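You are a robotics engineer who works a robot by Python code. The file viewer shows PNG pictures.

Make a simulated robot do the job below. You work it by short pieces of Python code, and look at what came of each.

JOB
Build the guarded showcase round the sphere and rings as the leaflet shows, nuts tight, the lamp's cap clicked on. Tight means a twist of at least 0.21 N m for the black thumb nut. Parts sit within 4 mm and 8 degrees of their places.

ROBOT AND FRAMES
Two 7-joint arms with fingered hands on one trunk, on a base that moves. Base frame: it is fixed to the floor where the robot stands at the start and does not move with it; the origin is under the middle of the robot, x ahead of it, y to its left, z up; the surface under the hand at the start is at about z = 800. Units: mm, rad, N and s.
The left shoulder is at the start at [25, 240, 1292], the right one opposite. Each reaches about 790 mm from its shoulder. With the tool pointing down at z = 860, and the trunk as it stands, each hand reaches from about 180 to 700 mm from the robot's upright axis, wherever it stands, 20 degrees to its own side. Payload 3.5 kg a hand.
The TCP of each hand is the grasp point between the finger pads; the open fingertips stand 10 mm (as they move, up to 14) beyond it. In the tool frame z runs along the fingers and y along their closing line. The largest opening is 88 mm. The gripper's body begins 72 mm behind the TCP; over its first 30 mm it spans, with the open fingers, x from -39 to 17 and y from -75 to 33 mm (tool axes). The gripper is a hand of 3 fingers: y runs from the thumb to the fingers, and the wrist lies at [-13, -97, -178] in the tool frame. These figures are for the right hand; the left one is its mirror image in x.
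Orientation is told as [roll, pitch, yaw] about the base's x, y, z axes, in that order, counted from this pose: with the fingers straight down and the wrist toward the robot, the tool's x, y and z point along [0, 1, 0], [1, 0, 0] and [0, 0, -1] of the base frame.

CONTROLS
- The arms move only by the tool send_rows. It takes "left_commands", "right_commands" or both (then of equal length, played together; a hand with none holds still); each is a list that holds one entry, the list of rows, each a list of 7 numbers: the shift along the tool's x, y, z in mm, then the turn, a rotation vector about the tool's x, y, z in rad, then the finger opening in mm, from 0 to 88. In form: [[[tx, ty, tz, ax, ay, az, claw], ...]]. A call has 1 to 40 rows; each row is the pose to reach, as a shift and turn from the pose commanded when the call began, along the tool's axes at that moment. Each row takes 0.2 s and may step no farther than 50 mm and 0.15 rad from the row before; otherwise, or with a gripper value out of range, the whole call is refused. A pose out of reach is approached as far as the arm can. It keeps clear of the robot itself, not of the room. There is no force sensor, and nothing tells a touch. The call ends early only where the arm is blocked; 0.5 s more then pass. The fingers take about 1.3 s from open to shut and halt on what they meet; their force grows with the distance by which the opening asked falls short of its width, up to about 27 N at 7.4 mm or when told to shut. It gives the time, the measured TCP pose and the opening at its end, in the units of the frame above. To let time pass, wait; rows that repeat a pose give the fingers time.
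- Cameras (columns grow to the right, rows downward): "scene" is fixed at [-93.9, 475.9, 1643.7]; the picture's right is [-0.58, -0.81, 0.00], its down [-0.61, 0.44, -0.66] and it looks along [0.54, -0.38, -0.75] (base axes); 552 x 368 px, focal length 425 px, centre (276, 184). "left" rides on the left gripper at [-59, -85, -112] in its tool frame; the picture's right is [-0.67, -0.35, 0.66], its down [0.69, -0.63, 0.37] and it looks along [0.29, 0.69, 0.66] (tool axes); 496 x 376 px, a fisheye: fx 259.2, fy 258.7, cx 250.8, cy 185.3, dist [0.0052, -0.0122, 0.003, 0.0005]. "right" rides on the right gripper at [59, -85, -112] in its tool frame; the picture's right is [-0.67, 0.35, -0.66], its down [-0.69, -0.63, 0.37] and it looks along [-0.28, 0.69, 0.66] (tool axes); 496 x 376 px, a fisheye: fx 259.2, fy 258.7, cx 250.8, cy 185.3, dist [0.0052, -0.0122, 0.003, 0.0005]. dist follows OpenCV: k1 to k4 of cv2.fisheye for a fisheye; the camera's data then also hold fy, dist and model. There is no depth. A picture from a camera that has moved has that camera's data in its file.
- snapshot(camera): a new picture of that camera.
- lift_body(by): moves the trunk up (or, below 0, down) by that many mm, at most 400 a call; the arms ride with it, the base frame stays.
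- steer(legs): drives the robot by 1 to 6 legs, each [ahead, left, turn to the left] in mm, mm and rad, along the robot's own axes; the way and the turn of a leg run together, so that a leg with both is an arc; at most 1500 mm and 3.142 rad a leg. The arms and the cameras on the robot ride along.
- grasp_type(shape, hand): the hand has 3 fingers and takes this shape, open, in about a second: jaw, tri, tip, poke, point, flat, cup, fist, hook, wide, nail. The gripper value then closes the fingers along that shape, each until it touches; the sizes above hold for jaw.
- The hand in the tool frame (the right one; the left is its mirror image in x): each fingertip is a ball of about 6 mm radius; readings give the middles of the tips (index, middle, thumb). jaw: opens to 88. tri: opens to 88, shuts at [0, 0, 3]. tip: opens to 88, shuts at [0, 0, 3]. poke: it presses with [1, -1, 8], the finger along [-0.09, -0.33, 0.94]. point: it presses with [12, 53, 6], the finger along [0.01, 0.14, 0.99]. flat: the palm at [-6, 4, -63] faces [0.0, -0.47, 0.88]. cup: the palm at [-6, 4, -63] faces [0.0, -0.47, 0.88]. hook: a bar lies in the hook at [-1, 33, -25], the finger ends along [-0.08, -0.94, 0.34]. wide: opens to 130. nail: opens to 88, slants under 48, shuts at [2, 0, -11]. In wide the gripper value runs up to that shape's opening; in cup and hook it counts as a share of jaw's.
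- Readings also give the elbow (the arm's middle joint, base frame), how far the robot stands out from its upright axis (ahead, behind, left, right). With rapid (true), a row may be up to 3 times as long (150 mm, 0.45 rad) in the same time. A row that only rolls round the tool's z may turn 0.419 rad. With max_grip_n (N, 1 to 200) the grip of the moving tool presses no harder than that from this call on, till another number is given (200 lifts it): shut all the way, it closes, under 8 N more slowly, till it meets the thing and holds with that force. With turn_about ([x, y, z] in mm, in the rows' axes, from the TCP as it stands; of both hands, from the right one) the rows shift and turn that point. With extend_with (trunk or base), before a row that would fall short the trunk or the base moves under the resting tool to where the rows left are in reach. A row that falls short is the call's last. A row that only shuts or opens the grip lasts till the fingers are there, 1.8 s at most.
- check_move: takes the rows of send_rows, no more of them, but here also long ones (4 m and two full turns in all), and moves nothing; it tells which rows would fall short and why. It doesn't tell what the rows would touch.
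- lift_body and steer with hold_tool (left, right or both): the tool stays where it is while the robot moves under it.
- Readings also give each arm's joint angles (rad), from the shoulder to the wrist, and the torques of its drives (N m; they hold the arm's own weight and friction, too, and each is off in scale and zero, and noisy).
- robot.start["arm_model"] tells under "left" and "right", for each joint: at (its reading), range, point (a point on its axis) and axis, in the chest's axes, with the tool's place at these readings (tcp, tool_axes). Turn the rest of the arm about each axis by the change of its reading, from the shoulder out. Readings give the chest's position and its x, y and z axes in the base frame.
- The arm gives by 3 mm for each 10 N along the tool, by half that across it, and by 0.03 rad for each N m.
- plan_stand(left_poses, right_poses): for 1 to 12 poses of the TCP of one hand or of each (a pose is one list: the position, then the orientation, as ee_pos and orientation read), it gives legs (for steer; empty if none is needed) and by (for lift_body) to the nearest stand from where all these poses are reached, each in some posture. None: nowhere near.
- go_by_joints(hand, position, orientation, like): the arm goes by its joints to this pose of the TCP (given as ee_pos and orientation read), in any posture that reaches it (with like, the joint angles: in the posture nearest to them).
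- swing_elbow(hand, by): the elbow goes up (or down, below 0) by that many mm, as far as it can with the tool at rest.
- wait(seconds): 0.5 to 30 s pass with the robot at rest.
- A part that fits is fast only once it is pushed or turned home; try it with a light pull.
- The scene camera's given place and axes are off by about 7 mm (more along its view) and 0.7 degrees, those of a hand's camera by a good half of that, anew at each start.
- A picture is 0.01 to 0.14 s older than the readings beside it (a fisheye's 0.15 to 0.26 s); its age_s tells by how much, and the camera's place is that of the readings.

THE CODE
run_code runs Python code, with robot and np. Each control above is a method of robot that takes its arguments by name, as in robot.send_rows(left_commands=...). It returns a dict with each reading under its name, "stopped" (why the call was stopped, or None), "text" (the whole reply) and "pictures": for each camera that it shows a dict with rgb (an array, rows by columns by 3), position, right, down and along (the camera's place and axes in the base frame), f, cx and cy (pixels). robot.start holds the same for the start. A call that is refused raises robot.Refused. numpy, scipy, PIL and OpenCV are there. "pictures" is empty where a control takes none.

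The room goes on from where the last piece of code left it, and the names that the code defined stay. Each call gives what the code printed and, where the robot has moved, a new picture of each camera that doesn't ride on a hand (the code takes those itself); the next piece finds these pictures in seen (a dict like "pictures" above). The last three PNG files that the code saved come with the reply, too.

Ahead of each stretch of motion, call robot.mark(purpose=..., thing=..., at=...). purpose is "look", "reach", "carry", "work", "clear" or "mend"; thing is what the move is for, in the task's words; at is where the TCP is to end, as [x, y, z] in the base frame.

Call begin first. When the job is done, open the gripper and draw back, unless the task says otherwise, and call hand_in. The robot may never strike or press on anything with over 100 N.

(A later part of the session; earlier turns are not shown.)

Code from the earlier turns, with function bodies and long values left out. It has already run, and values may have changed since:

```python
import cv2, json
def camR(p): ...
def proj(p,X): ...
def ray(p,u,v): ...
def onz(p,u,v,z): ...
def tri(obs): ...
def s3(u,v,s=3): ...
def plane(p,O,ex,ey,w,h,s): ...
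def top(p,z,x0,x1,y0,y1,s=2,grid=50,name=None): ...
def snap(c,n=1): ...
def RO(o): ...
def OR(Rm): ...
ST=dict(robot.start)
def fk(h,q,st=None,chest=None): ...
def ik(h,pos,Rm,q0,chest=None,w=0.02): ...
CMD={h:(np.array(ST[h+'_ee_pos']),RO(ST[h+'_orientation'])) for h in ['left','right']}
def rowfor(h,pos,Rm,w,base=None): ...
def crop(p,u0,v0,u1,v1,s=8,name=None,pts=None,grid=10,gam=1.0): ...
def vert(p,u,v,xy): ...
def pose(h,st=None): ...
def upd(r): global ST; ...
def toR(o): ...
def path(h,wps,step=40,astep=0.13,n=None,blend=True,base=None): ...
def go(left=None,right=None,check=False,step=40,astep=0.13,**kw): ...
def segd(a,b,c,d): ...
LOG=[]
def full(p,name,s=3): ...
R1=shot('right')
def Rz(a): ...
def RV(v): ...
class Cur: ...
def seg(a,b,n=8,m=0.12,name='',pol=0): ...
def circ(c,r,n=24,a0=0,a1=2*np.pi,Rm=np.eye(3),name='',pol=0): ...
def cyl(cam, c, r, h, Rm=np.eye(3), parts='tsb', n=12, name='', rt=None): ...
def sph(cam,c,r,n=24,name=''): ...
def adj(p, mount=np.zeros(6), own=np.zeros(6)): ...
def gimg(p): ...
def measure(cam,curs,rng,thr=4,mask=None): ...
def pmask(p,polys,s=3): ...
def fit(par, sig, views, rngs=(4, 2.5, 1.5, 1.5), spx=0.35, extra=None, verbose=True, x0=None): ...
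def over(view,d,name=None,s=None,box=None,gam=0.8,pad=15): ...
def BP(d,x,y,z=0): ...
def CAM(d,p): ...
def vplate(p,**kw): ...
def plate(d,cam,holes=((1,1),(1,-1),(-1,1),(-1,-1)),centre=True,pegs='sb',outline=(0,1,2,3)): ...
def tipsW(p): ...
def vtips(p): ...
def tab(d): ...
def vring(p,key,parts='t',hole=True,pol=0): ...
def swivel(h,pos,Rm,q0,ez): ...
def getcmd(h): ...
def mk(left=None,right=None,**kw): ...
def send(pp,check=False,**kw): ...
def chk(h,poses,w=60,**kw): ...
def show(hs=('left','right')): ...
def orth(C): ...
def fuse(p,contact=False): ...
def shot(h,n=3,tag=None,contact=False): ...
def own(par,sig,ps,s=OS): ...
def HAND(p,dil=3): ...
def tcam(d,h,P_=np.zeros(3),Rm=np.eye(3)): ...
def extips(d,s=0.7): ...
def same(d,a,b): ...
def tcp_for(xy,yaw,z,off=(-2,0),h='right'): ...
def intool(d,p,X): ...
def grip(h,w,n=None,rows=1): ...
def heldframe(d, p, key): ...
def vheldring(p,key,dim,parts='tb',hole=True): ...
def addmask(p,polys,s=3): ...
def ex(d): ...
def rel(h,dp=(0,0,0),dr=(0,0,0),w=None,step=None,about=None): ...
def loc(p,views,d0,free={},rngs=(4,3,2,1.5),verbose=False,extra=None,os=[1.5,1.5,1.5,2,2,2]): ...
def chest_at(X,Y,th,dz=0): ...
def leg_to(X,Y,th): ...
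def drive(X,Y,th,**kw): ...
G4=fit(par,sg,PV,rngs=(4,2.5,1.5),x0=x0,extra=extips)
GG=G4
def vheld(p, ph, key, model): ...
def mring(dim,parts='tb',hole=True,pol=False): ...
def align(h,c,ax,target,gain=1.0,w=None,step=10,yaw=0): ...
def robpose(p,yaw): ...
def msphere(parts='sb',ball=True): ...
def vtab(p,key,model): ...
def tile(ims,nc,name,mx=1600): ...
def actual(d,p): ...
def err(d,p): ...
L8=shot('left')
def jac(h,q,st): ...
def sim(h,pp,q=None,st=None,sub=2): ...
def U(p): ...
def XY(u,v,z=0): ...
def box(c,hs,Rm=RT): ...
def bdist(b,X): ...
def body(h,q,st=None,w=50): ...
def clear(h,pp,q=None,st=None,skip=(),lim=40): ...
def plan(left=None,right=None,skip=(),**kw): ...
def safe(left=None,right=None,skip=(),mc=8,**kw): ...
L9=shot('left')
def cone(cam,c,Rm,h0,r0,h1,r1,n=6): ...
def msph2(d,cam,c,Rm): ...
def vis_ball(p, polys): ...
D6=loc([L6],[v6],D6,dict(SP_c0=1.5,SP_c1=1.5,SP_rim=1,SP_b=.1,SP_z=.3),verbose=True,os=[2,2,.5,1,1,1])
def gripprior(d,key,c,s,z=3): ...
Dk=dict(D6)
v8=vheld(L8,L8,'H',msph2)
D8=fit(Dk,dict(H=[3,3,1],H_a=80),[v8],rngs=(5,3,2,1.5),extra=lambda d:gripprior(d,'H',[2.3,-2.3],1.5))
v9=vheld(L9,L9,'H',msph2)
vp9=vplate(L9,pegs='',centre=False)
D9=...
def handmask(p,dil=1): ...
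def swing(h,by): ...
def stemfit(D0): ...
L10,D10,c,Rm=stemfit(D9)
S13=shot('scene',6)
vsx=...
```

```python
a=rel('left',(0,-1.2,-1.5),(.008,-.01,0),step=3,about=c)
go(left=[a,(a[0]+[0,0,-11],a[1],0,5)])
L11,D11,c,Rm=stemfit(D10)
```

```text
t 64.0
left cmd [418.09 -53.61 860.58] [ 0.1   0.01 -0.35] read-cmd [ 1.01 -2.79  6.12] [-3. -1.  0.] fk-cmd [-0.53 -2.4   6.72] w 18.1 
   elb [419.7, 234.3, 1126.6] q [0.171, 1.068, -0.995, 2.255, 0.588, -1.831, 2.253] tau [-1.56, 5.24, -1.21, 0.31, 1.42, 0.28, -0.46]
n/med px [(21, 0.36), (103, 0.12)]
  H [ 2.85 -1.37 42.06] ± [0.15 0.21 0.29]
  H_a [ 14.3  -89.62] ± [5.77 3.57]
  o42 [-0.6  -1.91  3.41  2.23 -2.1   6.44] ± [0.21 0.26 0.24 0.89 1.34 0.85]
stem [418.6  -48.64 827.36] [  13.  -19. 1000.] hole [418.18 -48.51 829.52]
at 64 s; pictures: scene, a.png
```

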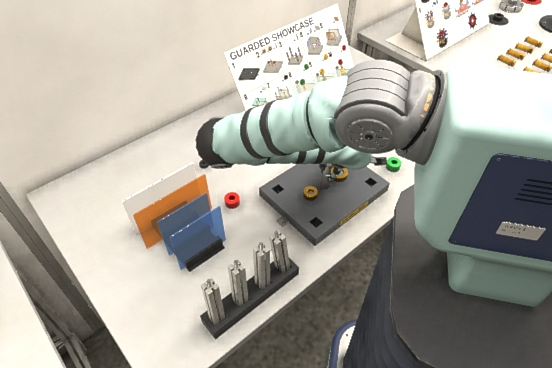

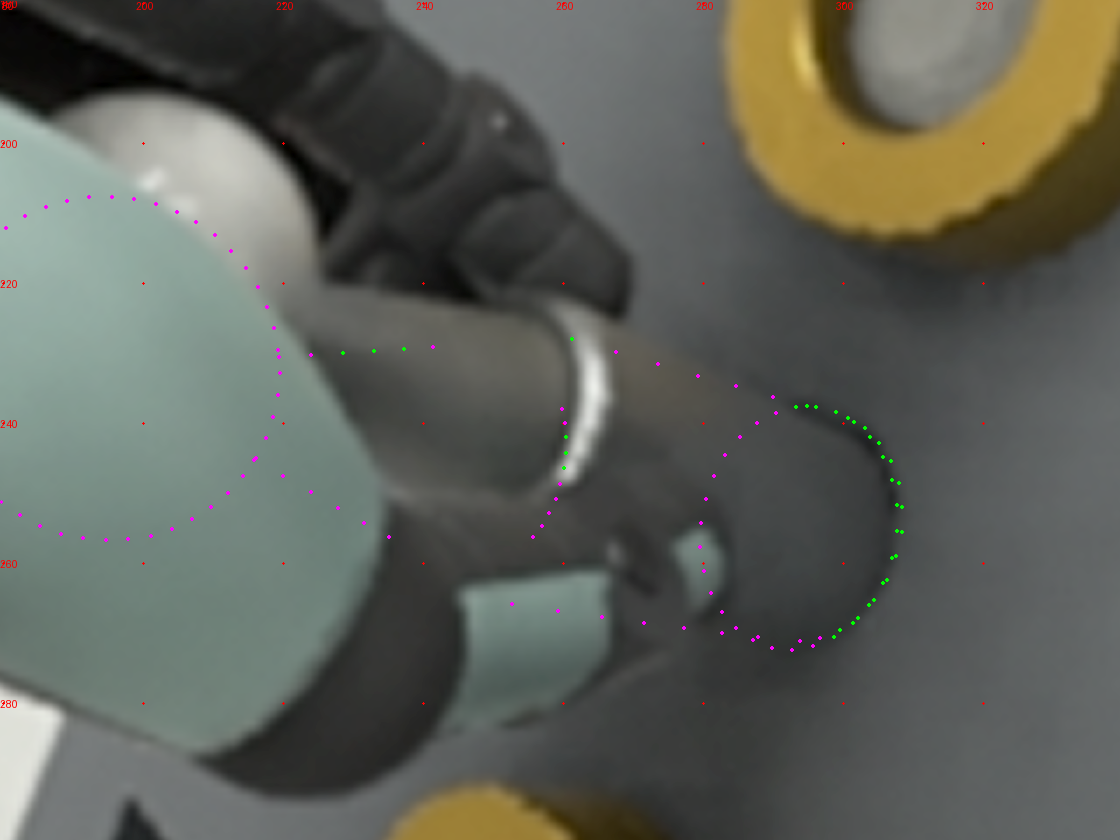

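```python
S14=shot('scene',6)
fuse(L11,True)
handmask(L11,0);L11['mask'][185:290,180:330]=False;addmask(L11,[[(150,180),(186,197),(203,207),(212,216),(226,231),(236,249),(262,249),(272,247),(284,252),(287,265),(287,300),(150,300)]],s=1)
Dk=dict(D10);Dk.update(H=np.array([3.5,-1,42.]),H_a=np.array([60,30.]))
v=vheld(L11,L11,'H',msph2);vp=vplate(L11,pegs='',centre=False)
ex=lambda d:(proj(CAM(d,L11),(lambda c,Rm:c+Rm[:,2]*d['SP_z'])(*heldframe(d,L11,'H')))-[200.5,218])/1.0
D11=loc(L11,[v,vp],Dk,dict(H=[3,3,1],H_a=150),extra=ex,rngs=(.6,4,3,2,1.5),verbose=True,os=[3,3,3,4,4,4])
c,Rm=heldframe(D11,L11,'H');print('stem',c,np.round(Rm[:,2]*1000),'hole',D11['B'],'grip',gripprior(D11,'H',[0,0],1),'err',err(D11,L11),err(D10,L10))
vsx=vheld(S14,L11,'H',lambda d,cam,c,Rm:cyl(cam,c,d['SP_r'],d['SP_h'],Rm,parts='sb',n=14)+[sph(cam,c+Rm[:,2]*d['SP_z'],d['SP_b'],24),circ(d['B'],d['rc'],20)])
over(v,D11,'a.png',box=(170,180,340,300),s=7);over(vsx,D11,'b.png',s=16,gam=.6)
```

```text
n/med px [(45, 0.21), (103, 0.13)]
  H [ 4.74 -2.19 42.77] ± [0.18 0.22 0.48]
  H_a [93.99  3.13] ± [5.79 3.1 ]
  o42 [-0.75 -1.38  1.02  2.59 -2.56  6.85] ± [0.22 0.27 0.26 0.91 1.42 0.88]
stem [418.46 -46.55 826.82] [  56. -133.  990.] hole [418.18 -48.51 829.52] grip [4.62 1.55] err [-0.49 -2.35  8.27] [-0.51  0.17  1.58]
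at 64 s; pictures: a.png, b.png
```

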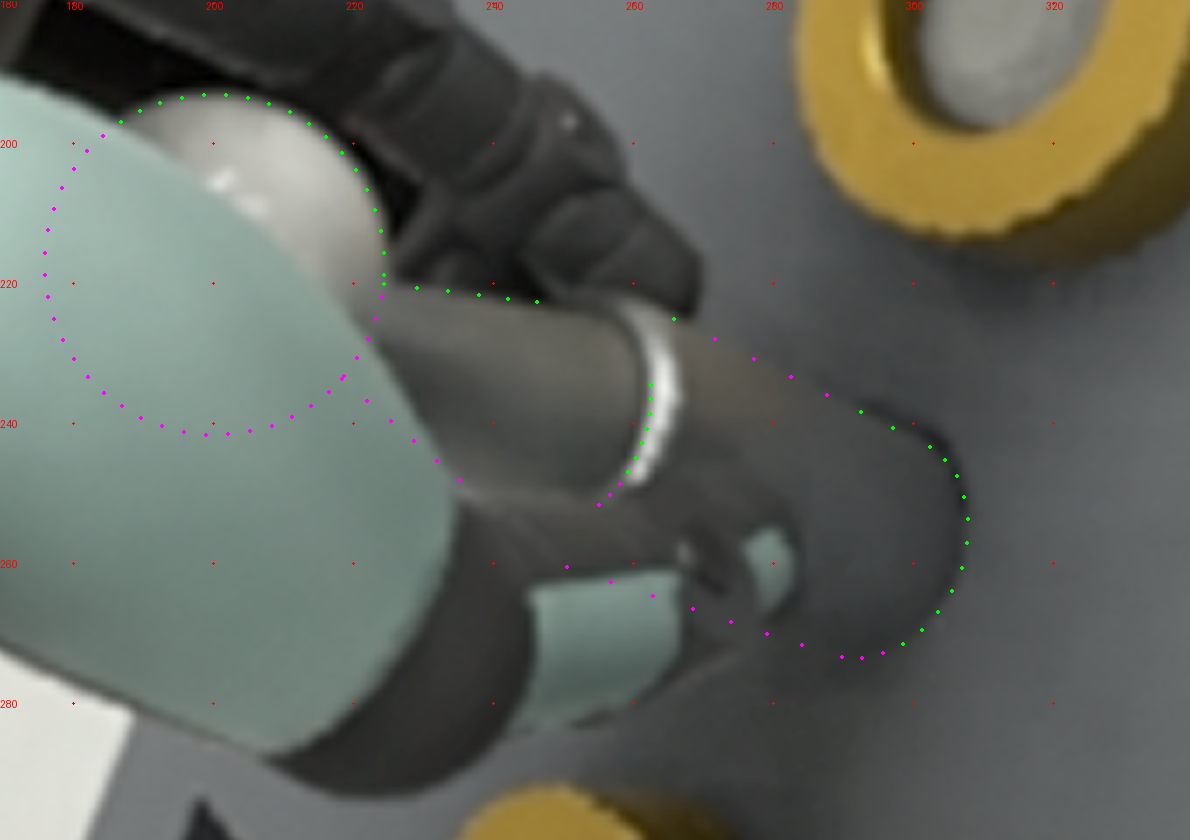

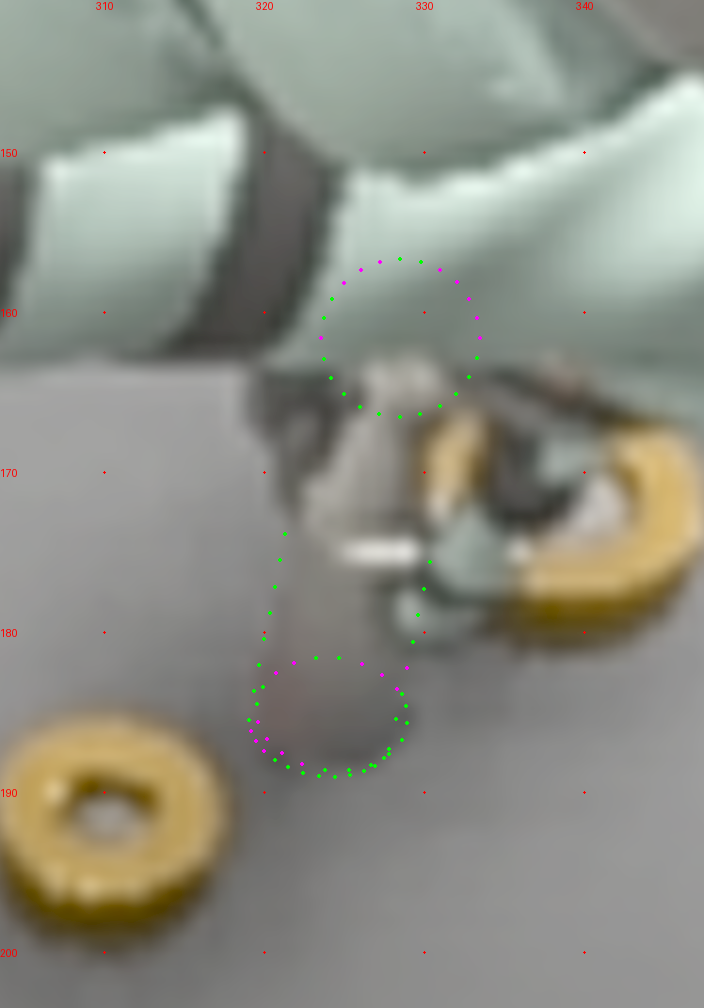

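```python
robot.mark(purpose='mend',thing='sphere',at=[418,-50,868])
c0=np.array([417.6,-47.2,828.2]);ax=Rm[:,2]
rv=np.cross(ax,[0,0,1.])*0.8
p0,Rm0=CMD['left'];pa=p0+err(D11,L11)   # where the hand really is
def turned(f,dp):
    Q=RV(rv*f);return (c0+Q@(pa-c0)+dp-np.array([-.5,.2,1.6]),Q@Rm0,0.)
send({'left':[turned(0,[0,0,-2.5]),turned(.33,[.3,-.6,-1]),turned(.66,[.5,-1.2,-.7]),turned(1,[.7,-1.7,-.7])]});show(['left'])
def stemfit(D0,ball=None,fz=.5):
    p=shot('left',contact=True);handmask(p,0);p['mask'][185:290,180:330]=False;addmask(p,[[(150,180),(186,197),(203,207),(212,216),(226,231),(236,249),(262,249),(272,247),(284,252),(287,265),(287,300),(150,300)]],s=1)
    def mod(d,cam,c,Rm):
        o=msph2(d,cam,c,Rm)
        return o[1:] if INH else o
    v=vheld(p,p,'H',mod);vp=vplate(p,pegs='',centre=False)
    d=loc(p,[v,vp],D0,dict(H=[2,2,fz],H_a=60),verbose=True,os=[3,3,3,4,4,4],rngs=(6,4,3,2,1.5))
    c,Rm=heldframe(d,p,'H');print('stem',c,np.round(Rm[:,2]*1000),'hole',d['B'],'err',err(d,p))
    over(lambda d:(v(d)[0],v(d)[1]+[circ(d['B'],d['rc'],30)]),d,'a.png',box=(170,180,340,300),s=7)
    return p,d,c,Rm
INH=False
D11['H']=np.array([4.2,-2.8,41.8])
L12,D12,c,Rm=stemfit(D11)
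```

```text
t 65.1
left cmd [416.95 -53.5  867.21] [ 0.02 -0.07 -0.35] read-cmd [ 0.85 -0.5   3.49] [ 4.  3. -1.] fk-cmd [-1.94  1.9   5.43] w 18.0 
   elb [417.4, 246.4, 1137.8] q [0.136, 1.112, -1.035, 2.29, 0.421, -1.751, 2.33] tau [3.8, 5.51, 1.91, 2.97, 0.38, -0.02, -0.24]
n/med px [(46, 0.24), (102, 0.15)]
  H [ 5.62 -3.08 42.23] ± [0.18 0.2  0.38]
  H_a [94.28 26.89] ± [5.18 2.79]
  o44 [ 0.04 -4.35 -0.55 31.2   8.76  4.78] ± [0.23 0.36 0.28 1.1  1.46 1.03]
stem [417.59 -46.23 828.22] [ 16. -83. 996.] hole [418.18 -48.51 829.52] err [-1.04 -0.18  3.04]
at 65 s; pictures: scene, a.png
```

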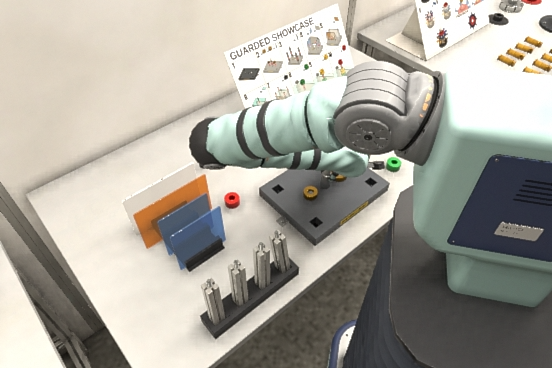

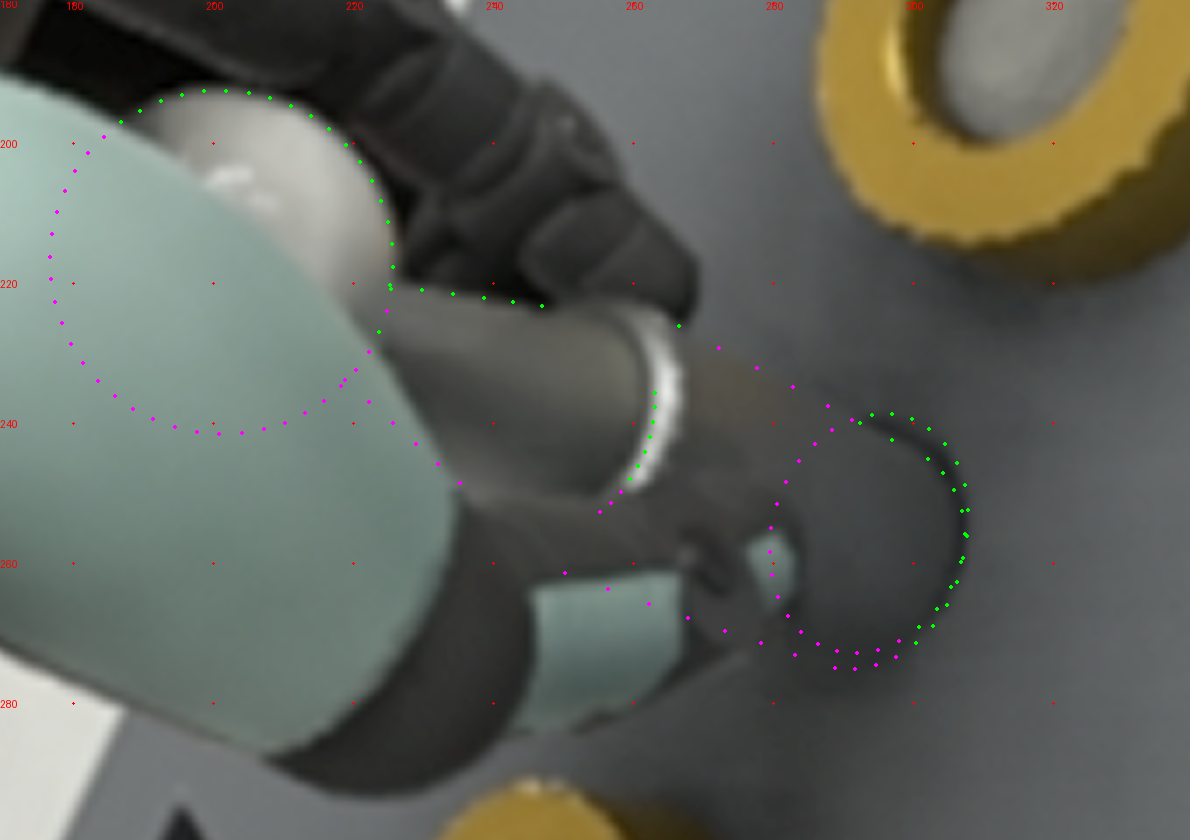

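```python
for i in range(3):
    r=robot.snapshot(camera='left');q=r['pictures']['left'];print(q['age_s'],q['position'],np.abs(q['rgb'].astype(int)-L12['rgb']).mean(),[k for k in r.keys()])
L13,D13,c,Rm=stemfit(D12)
print(L12['raw'][0],L12['Rm'].round(3),CMD['left'][1].round(3),L12['Rt'].round(3))
```

```text
0.238 [308.2 -78.4 975.6] 6.7444413463738275 ['stopped', 'text', 'taken', 'pictures']
0.238 [308.2 -78.4 975.6] 9.565186384694577 ['stopped', 'text', 'taken', 'pictures']
0.238 [308.2 -78.4 975.6] 3.802160189315946 ['stopped', 'text', 'taken', 'pictures']
n/med px [(46, 0.25), (102, 0.15)]
  H [ 5.75 -2.98 42.56] ± [0.18 0.2  0.38]
  H_a [98.25 25.73] ± [5.2  2.83]
  o45 [ 0.05 -4.35 -0.55 31.18  8.73  4.78] ± [0.23 0.36 0.28 1.1  1.45 1.03]
stem [417.76 -46.13 827.91] [ 20. -84. 996.] hole [418.18 -48.51 829.52] err [-1.04 -0.18  3.04]
[308.2 -78.4 975.6] [[ 0.34  0.94  0.07]
 [ 0.94 -0.34 -0.01]
 [ 0.02  0.07 -1.  ]] [[ 0.34  0.94  0.07]
 [ 0.94 -0.34 -0.01]
 [ 0.02  0.07 -1.  ]] [[ 0.34  0.94  0.07]
 [ 0.94 -0.34 -0.  ]
 [ 0.02  0.07 -1.  ]]
at 65 s; pictures: a.png
```

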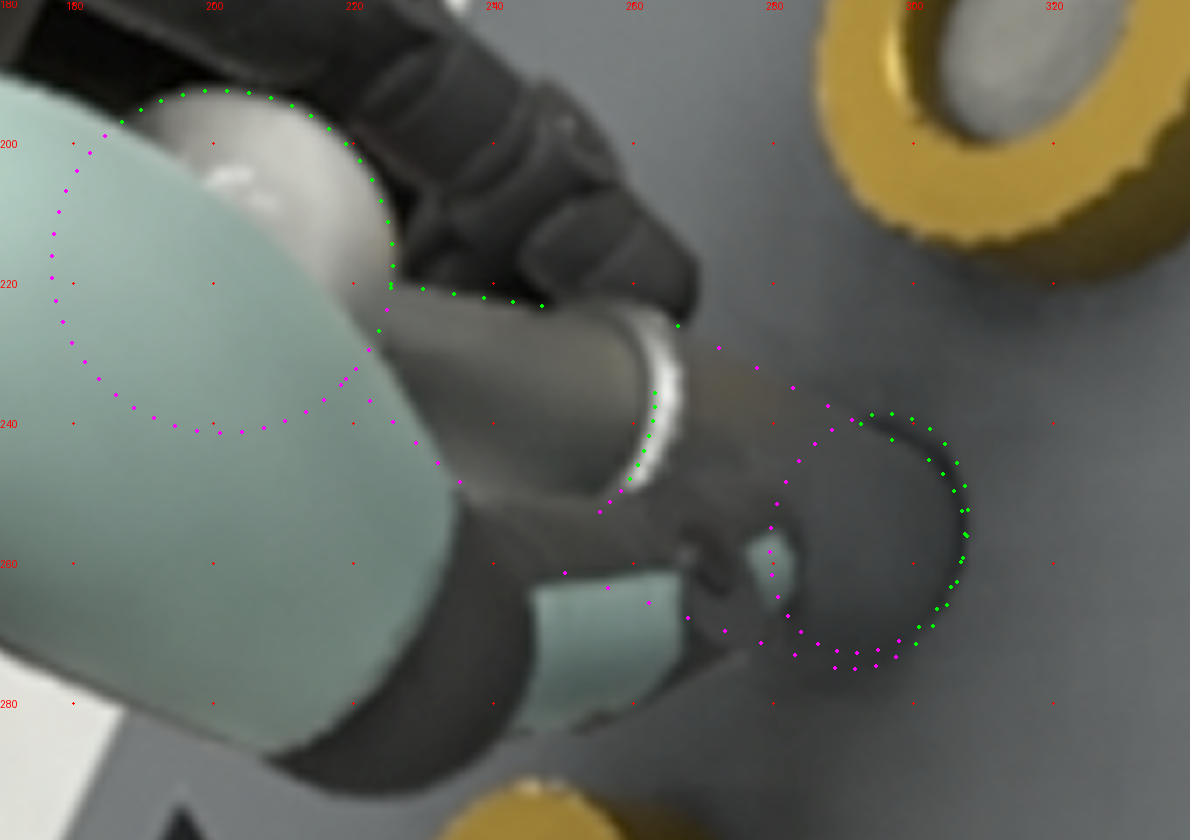

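```python
def settle(s=0.5): upd(robot.wait(seconds=s))
settle();show(['left'])
L14,D14,c,Rm=stemfit(D12)
S15=shot('scene',6)
vsx=vheld(S15,L14,'H',lambda d,cam,c,Rm:cyl(cam,c,d['SP_r'],d['SP_h'],Rm,parts='sb',n=14)+[sph(cam,c+Rm[:,2]*d['SP_z'],d['SP_b'],24),circ(d['B'],d['rc'],20)])
over(vsx,D14,'b.png',s=16,gam=.6)
```

```text
t 65.6
left cmd [416.95 -53.5  867.21] [ 0.02 -0.07 -0.35] read-cmd [ 0.85 -0.8   3.39] [4. 3. 1.] fk-cmd [-1.52  2.02  5.01] w 18.0 
   elb [417.4, 246.4, 1137.8] q [0.136, 1.112, -1.035, 2.288, 0.421, -1.749, 2.33] tau [3.11, 5.54, 1.8, 2.84, 0.31, -0.08, -0.27]
n/med px [(47, 0.32), (100, 0.14)]
  H [ 6.54 -3.56 42.58] ± [0.18 0.2  0.39]
  H_a [108.55  44.45] ± [5.42 2.81]
  o46 [-1.26 -0.39 -0.18 -1.49 -1.89  4.4 ] ± [0.23 0.34 0.28 1.03 1.49 0.98]
stem [417.71 -46.32 828.19] [ 13. -72. 997.] hole [418.18 -48.51 829.52] err [-1.24  0.1   3.56]
at 66 s; pictures: scene, a.png, b.png
```

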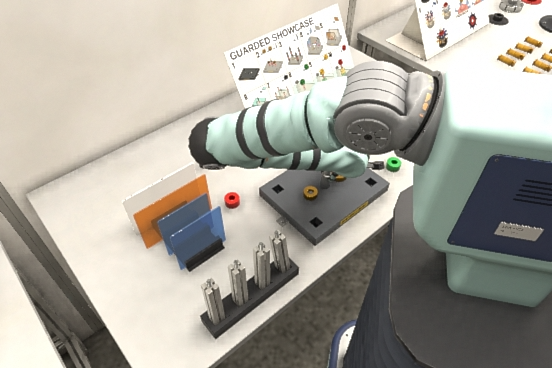

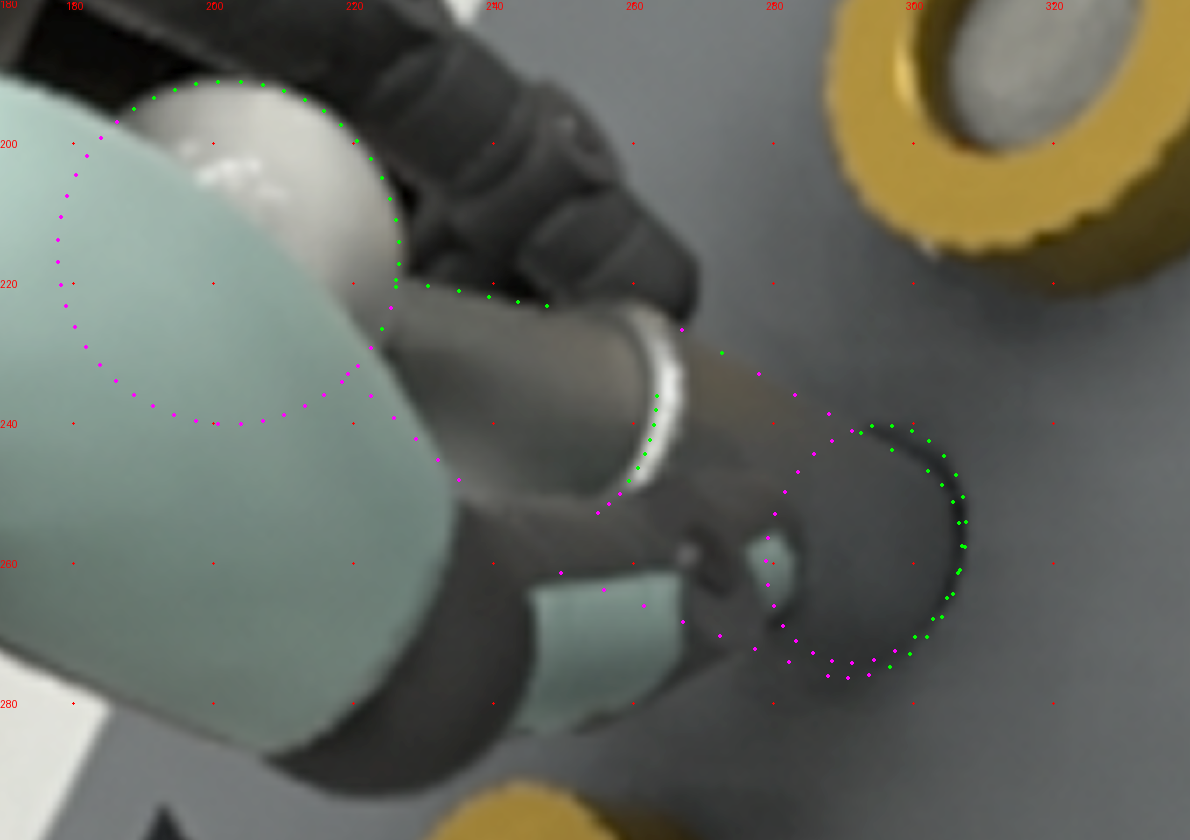

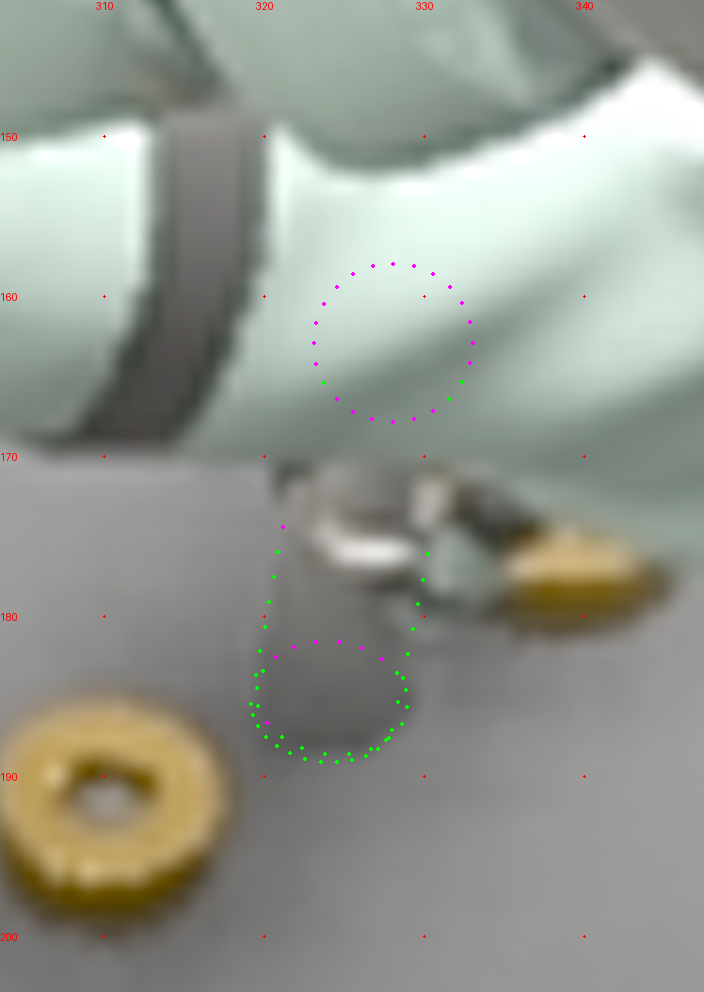

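```python
p0,Rm0=CMD['left'];pa=p0+err(D14,L14);c0=c.copy();rv=np.cross(Rm[:,2],[0,0,1.])
send({'left':[turned(0,[0,0,1.5]),turned(.5,[.3,-1,2.6]),turned(1,[.5,-2.1,3])]},max_grip_n=18);settle();show(['left'])
L15,D15,c,Rm=stemfit(D14)
```

```text
t 67.0
left cmd [416.15 -52.63 872.54] [-0.04 -0.11 -0.34] read-cmd [0.05 0.33 0.96] [1. 6. 1.] fk-cmd [-0.46  1.2   2.26] w 15.6 
   elb [412.5, 256.2, 1140.9] q [0.101, 1.14, -1.04, 2.306, 0.316, -1.677, 2.37] tau [5.89, 6.08, 3.52, 4.17, -0.3, -0.35, -0.24]
n/med px [(26, 0.34), (103, 0.13)]
  H [ 5.36 -4.34 42.55] ± [0.27 0.21 0.47]
  H_a [133.62  21.17] ± [5.56 3.96]
  o48 [-0.73 -1.5  -0.35  1.87 -2.84  4.54] ± [0.24 0.35 0.27 1.06 1.45 1.02]
stem [416.31 -49.23 830.25] [ 34.  12. 999.] hole [418.18 -48.51 829.52] err [-1.15  0.17  0.67]
at 67 s; pictures: scene, a.png
```

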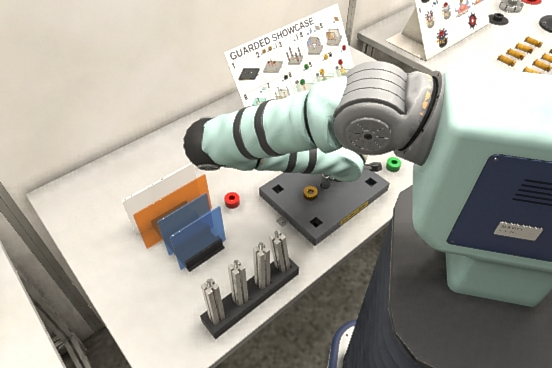

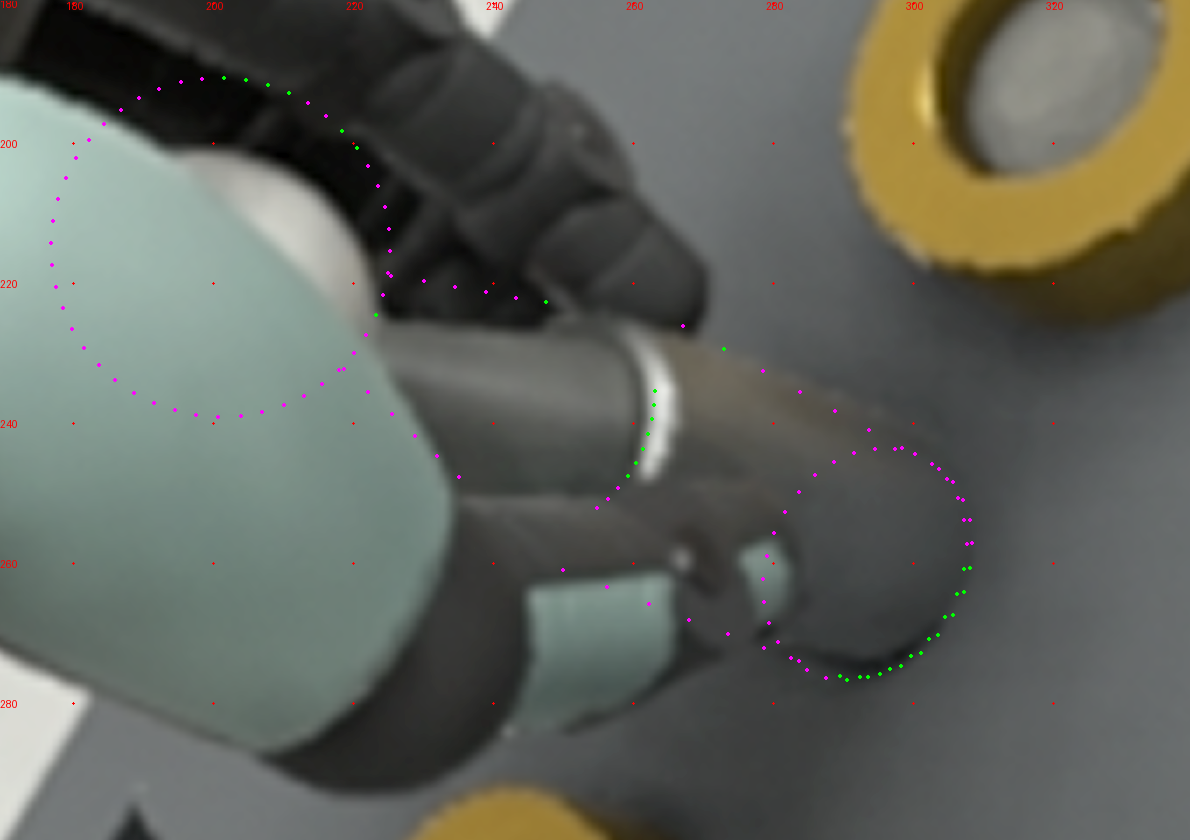

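```python
_measure=measure;THR=[4]
def measure(cam,curs,rng,thr=None,mask=None): return _measure(cam,curs,rng,THR[0],mask)
def enh(p,box,s=8,lo=None,hi=None):
    im=np.array(crop(p,*box,s,grid=0)).astype(float);lo=np.percentile(im,2) if lo is None else lo;hi=np.percentile(im,90) if hi is None else hi
    q=dict(p);q['rgb']=np.clip((p['rgb'].astype(float)-lo)/(hi-lo)*255,0,255).astype(np.uint8);return q
def stemfit(D0,ball=None,fz=.4,p=None):
    if p is None:p=shot('left',8,contact=True)
    handmask(p,0);p['mask'][185:290,180:330]=False;addmask(p,[[(150,180),(186,197),(203,207),(212,216),(226,231),(236,249),(262,249),(272,247),(284,252),(285,268),(275,273),(275,300),(150,300)]],s=1)
    def mod(d,cam,c,Rm):
        o=msph2(d,cam,c,Rm)
        return o[1:] if INH else o
    v=vheld(p,p,'H',mod);vp=vplate(p,pegs='',centre=False)
    d=loc(p,[vp],D0,os=[3,3,3,4,4,4],rngs=(6,4,2,1.5))
    THR[0]=1.5
    bl=lambda d:proj(CAM(d,p),(lambda c,Rm:c+Rm[:,2]*d['SP_z'])(*heldframe(d,p,'H')))
    x0=None
    if ball is not None:
        x0=fit(d,dict(H=[1,1,fz],H_a=100),[vp],rngs=(1,),extra=lambda d:np.r_[(bl(d)-ball)/.3,gripprior(d,'H',[3.8,-1],.7)],verbose=False)
    d=fit(d,dict(H=[3,3,fz],H_a=100),[v],rngs=(3,2,1.5,1.2),x0=x0);
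    c,Rm=heldframe(d,p,'H');print('stem',c,np.round(Rm[:,2]*1000),'hole',d['B'],'err',err(d,p),'grip',gripprior(d,'H',[0,0],1))
    q=enh(p,(260,220,320,290),lo=20,hi=120)
    over(lambda d:(dict(v(d)[0],rgb=q['rgb']),v(d)[1]),d,'a.png',box=(180,190,330,290),s=9,gam=1);THR[0]=4
    return p,d,c,Rm
D14['H'][2]=42.3
L15,D15,c,Rm=stemfit(D14,ball=[198,225.5])
```

```text
n/med px [(41, 0.22)]
  H [ 3.77 -3.   42.59] ± [0.16 0.19 0.37]
  H_a [ 55.28 -38.16] ± [4.92 2.9 ]
stem [417.04 -51.18 830.42] [-20.  94. 995.] hole [418.18 -48.51 829.52] err [-1.16  0.15  0.66] grip [ 5.29 -0.8 ]
at 67 s; pictures: a.png
```

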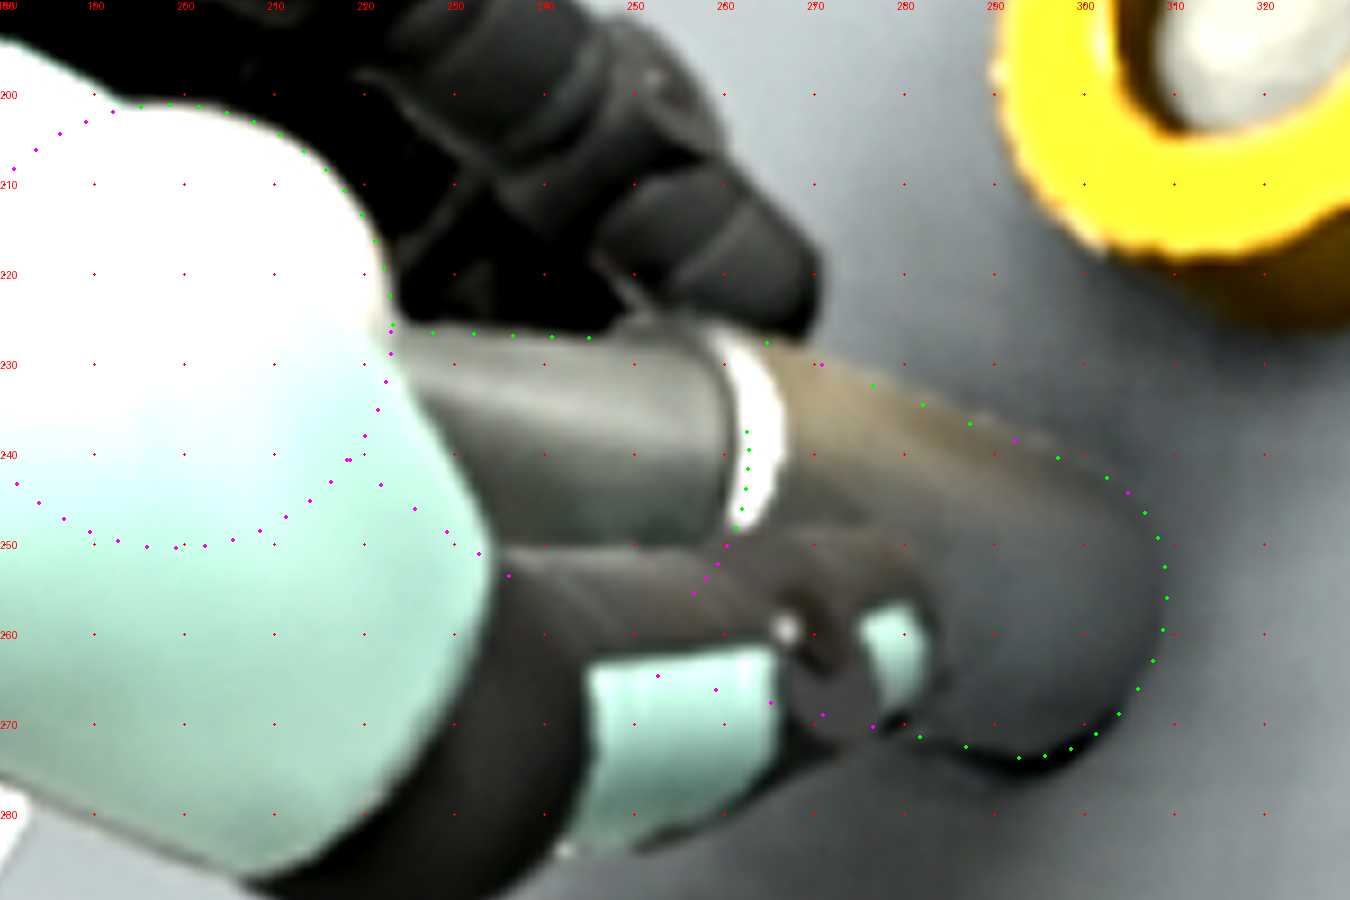

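```python
a=align('left',c,Rm[:,2],[418.45,-48.5,831.2],step=2)
go(left=[a]);settle()
L16,D16,c,Rm=stemfit(D15)
```

```text
t 67.8
left cmd [418.39 -53.89 873.02] [ 0.04 -0.06 -0.35] read-cmd [-0.49  0.69  0.18] [ 3.  0. -0.] fk-cmd [0.47 1.12 2.  ] w 15.5 
   elb [417.1, 246.1, 1134.4] q [0.14, 1.107, -1.014, 2.295, 0.468, -1.78, 2.309] tau [7.55, 5.35, 3.67, 3.92, -0.23, -0.3, -0.23]
n/med px [(44, 0.16)]
  H [ 3.74 -2.4  42.95] ± [0.16 0.18 0.37]
  H_a [ 54.61 -43.28] ± [4.58 2.81]
stem [419.6  -48.4  830.95] [  -4.    3. 1000.] hole [418.18 -48.51 829.52] err [-0.79  0.3   0.76] grip [ 5.48 -0.22]
at 68 s; pictures: scene, a.png
```

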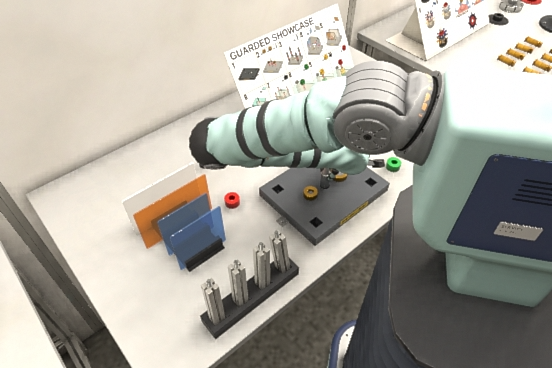

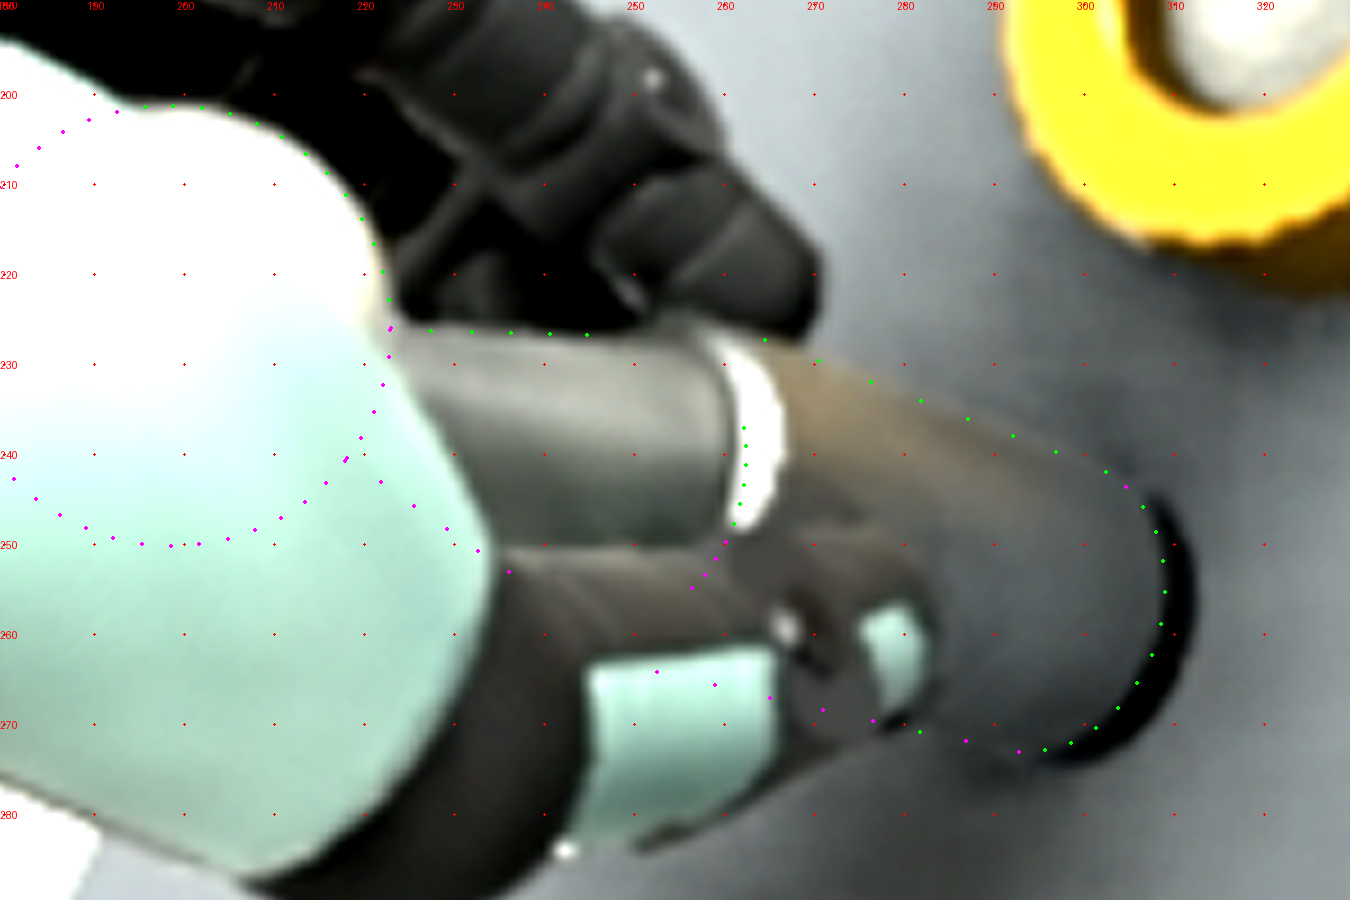

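```python
p0,Rm0=CMD['left']
send({'left':[(p0+[-.9,0,-.5],Rm0,0.),(p0+[-.9,0,-2.5],Rm0,0.),(p0+[-.9,0,-5],Rm0,0.)]});settle();show(['left'])
INH=True
L17,D17,c,Rm=stemfit(D16)
```

```text
t 69.6
left cmd [417.49 -53.89 868.02] [ 0.04 -0.06 -0.35] read-cmd [ 0.91 -0.21 -0.12] [ 3.  0. -0.] fk-cmd [0.59 1.33 1.8 ] w 15.1 
   elb [418.5, 241.6, 1132.1] q [0.138, 1.098, -1.021, 2.279, 0.454, -1.768, 2.306] tau [7.27, 5.92, 4.13, 4.24, -0.37, -0.4, -0.2]
n/med px [(32, 0.14)]
  H [ 4.04 -0.82 42.97] ± [0.26 0.41 0.39]
  H_a [ 26.08 -32.39] ± [8.56 5.26]
stem [420.72 -48.92 826.08] [-34.   3. 999.] hole [418.18 -48.51 829.52] err [-0.33  0.07  0.81] grip [5.33 0.22]
at 70 s; pictures: scene, a.png
```

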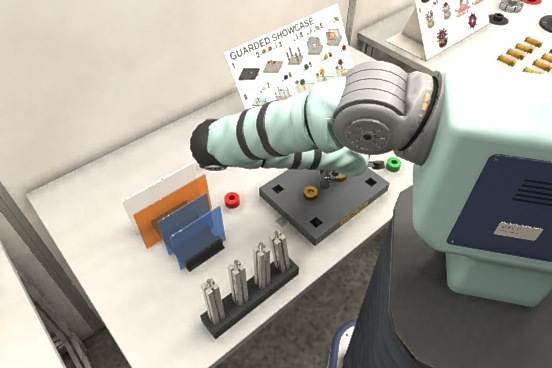

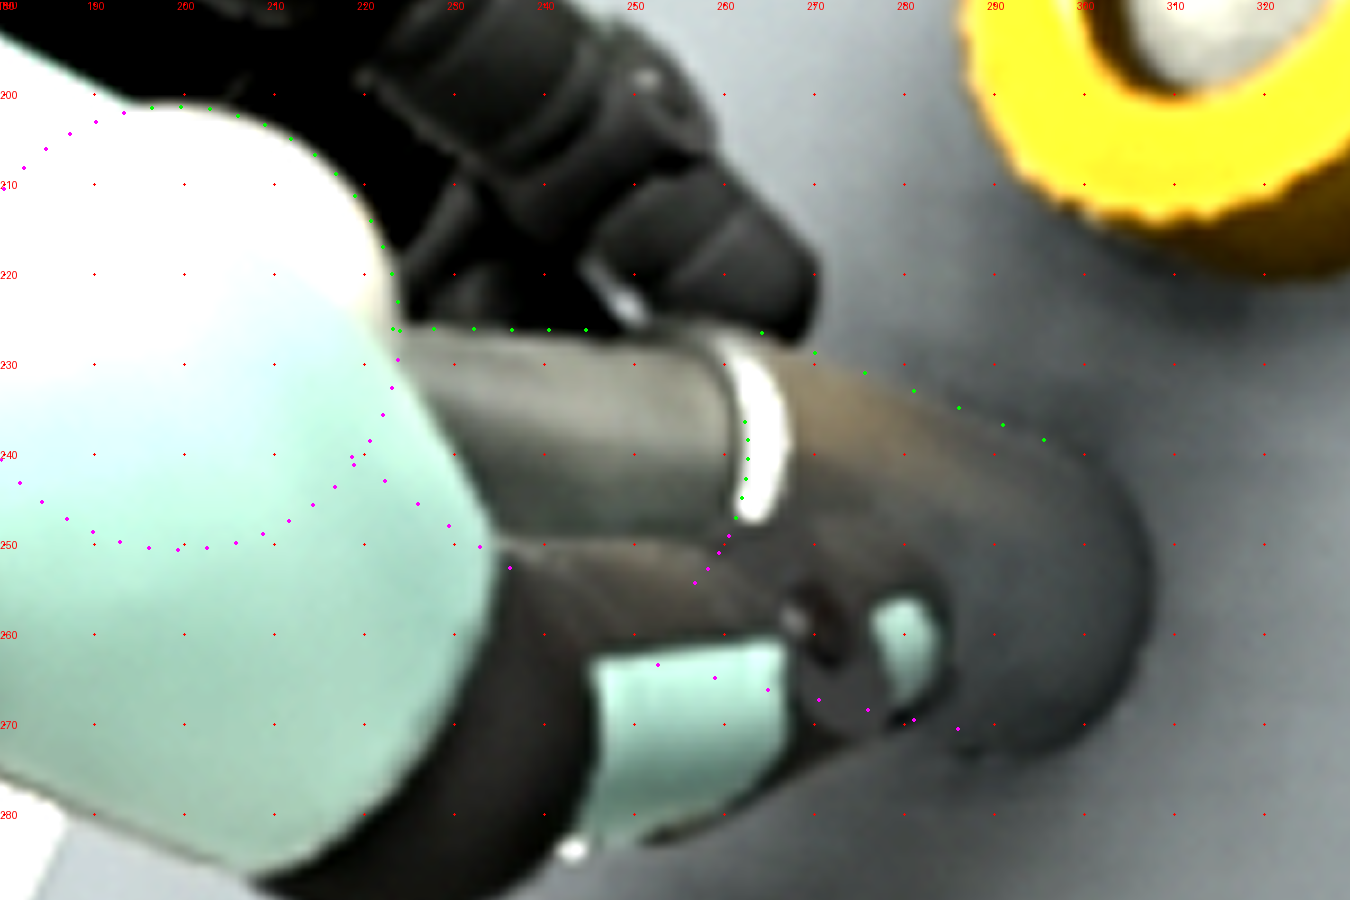

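```python
robot.mark(purpose='carry',thing='sphere',at=[417,-54,848])
safe(left=[rel('left',(-.3,0,-19),step=6)],skip=('plate',));settle();show(['left'])
L18,D18,c,Rm=stemfit(D17)
```

```text
5 rows: every row is in reach
  left elbow z min 1124 end [ 411.65  240.07 1123.99] q [ 0.14  1.06 -1.06  2.21  0.39 -1.71  2.31] | clear {}
t 71.1
left cmd [417.19 -53.89 849.02] [ 0.04 -0.06 -0.35] read-cmd [1.81 0.49 1.18] [ 3.  0. -0.] fk-cmd [-0.19  0.46  2.74] w 14.6 
   elb [412.8, 241.7, 1125.0] q [0.131, 1.066, -1.045, 2.22, 0.394, -1.721, 2.3] tau [6.48, 5.32, 3.4, 4.45, -0.32, -0.35, -0.18]
t 71.6
left cmd [417.19 -53.89 849.02] [ 0.04 -0.06 -0.35] read-cmd [1.81 0.39 1.28] [ 3.  0. -0.] fk-cmd [-0.29  0.46  2.74] w 15.4 
   elb [412.8, 241.7, 1125.0] q [0.131, 1.066, -1.045, 2.22, 0.394, -1.721, 2.3] tau [6.92, 5.55, 3.57, 4.54, -0.25, -0.32, -0.17]
n/med px [(27, 0.12)]
  H [ 4.25 -0.37 43.  ] ± [0.32 0.48 0.39]
  H_a [ 15.44 -41.53] ± [9.57 6.  ]
stem [419.68 -48.17 807.82] [-40.  17. 999.] hole [418.18 -48.51 829.52] err [-1.54  0.87  1.56] grip [5.91 0.24]
at 72 s; pictures: scene, a.png
```

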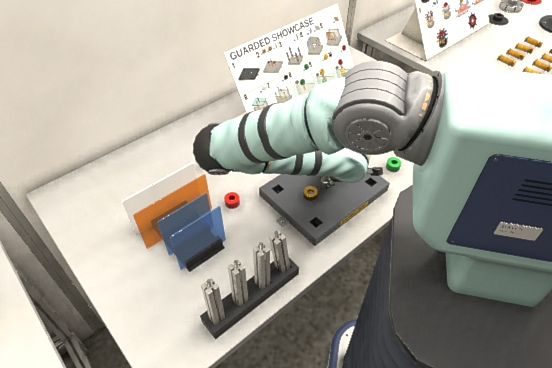

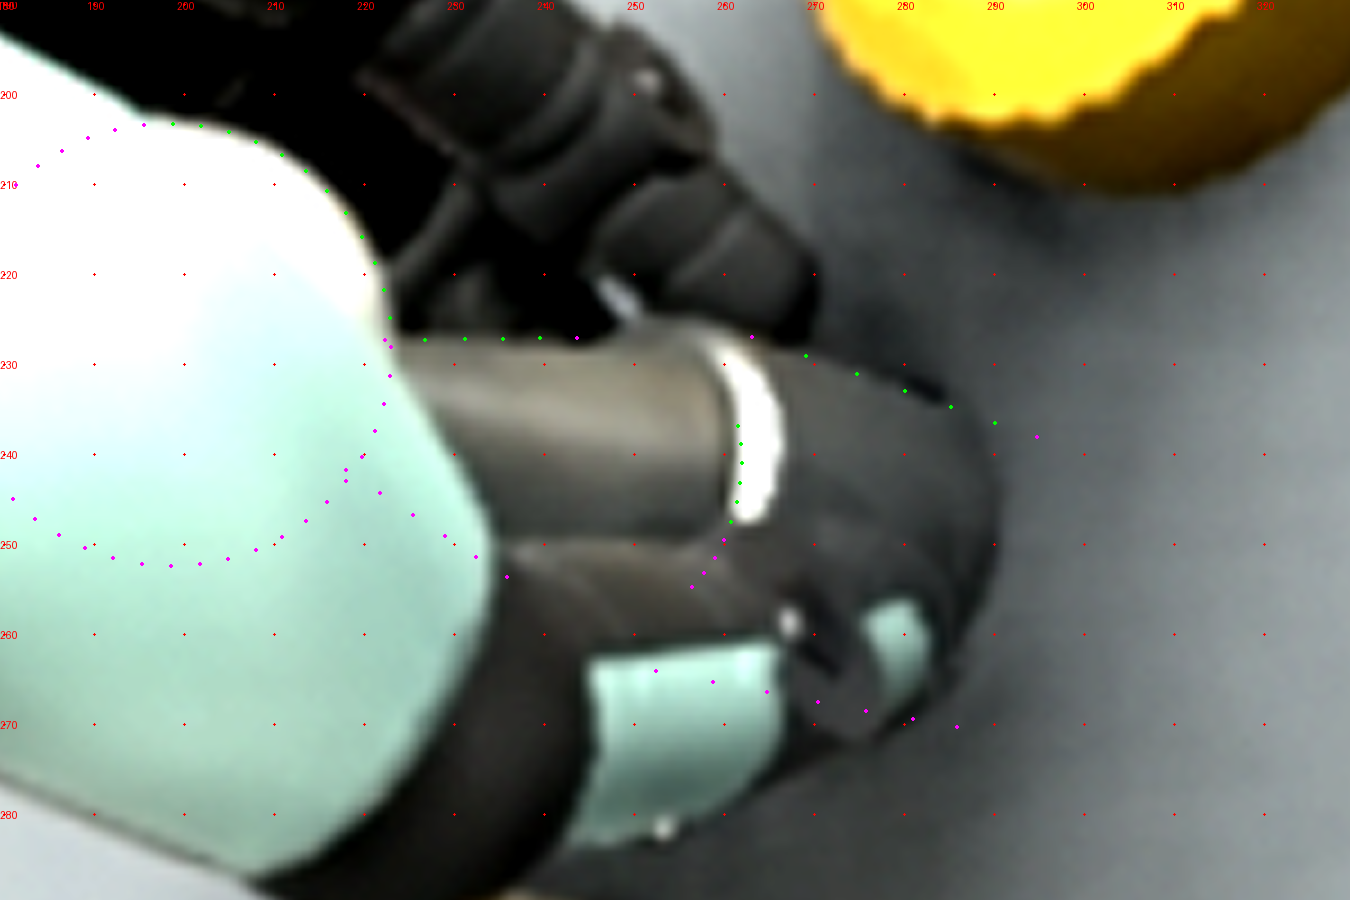

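```python
robot.mark(purpose='work',thing='sphere',at=[417,-54,846])
go(left=[rel('left',(0.4,0,-4),step=3)]);settle();show(['left'])
L19,D19,c,Rm=stemfit(D18)
```

```text
t 72.3
left cmd [417.59 -53.89 845.02] [ 0.04 -0.06 -0.35] read-cmd [0.51 0.99 2.38] [ 3.  0. -0.] fk-cmd [-1.46  1.57  3.43] w 15.5 
   elb [408.8, 239.3, 1123.6] q [0.131, 1.065, -1.049, 2.21, 0.387, -1.712, 2.299] tau [4.98, 5.4, 2.34, 3.08, 0.27, -0.23, -0.31]
t 72.8
left cmd [417.59 -53.89 845.02] [ 0.04 -0.06 -0.35] read-cmd [0.61 0.89 2.28] [ 3.  0. -0.] fk-cmd [-0.95  1.22  3.89] w 15.5 
   elb [408.8, 239.3, 1123.6] q [0.131, 1.065, -1.047, 2.21, 0.387, -1.712, 2.297] tau [4.92, 5.11, 2.28, 2.55, 0.19, -0.1, -0.27]
n/med px [(30, 0.2)]
  H [ 4.32 -0.98 43.02] ± [0.31 0.48 0.39]
  H_a [ 46.89 -43.47] ± [9.81 6.  ]
stem [419.55 -48.14 805.35] [ -10.    8. 1000.] hole [418.18 -48.51 829.52] err [-1.53  0.6   3.13] grip [6.06 0.9 ]
at 73 s; pictures: scene, a.png
```

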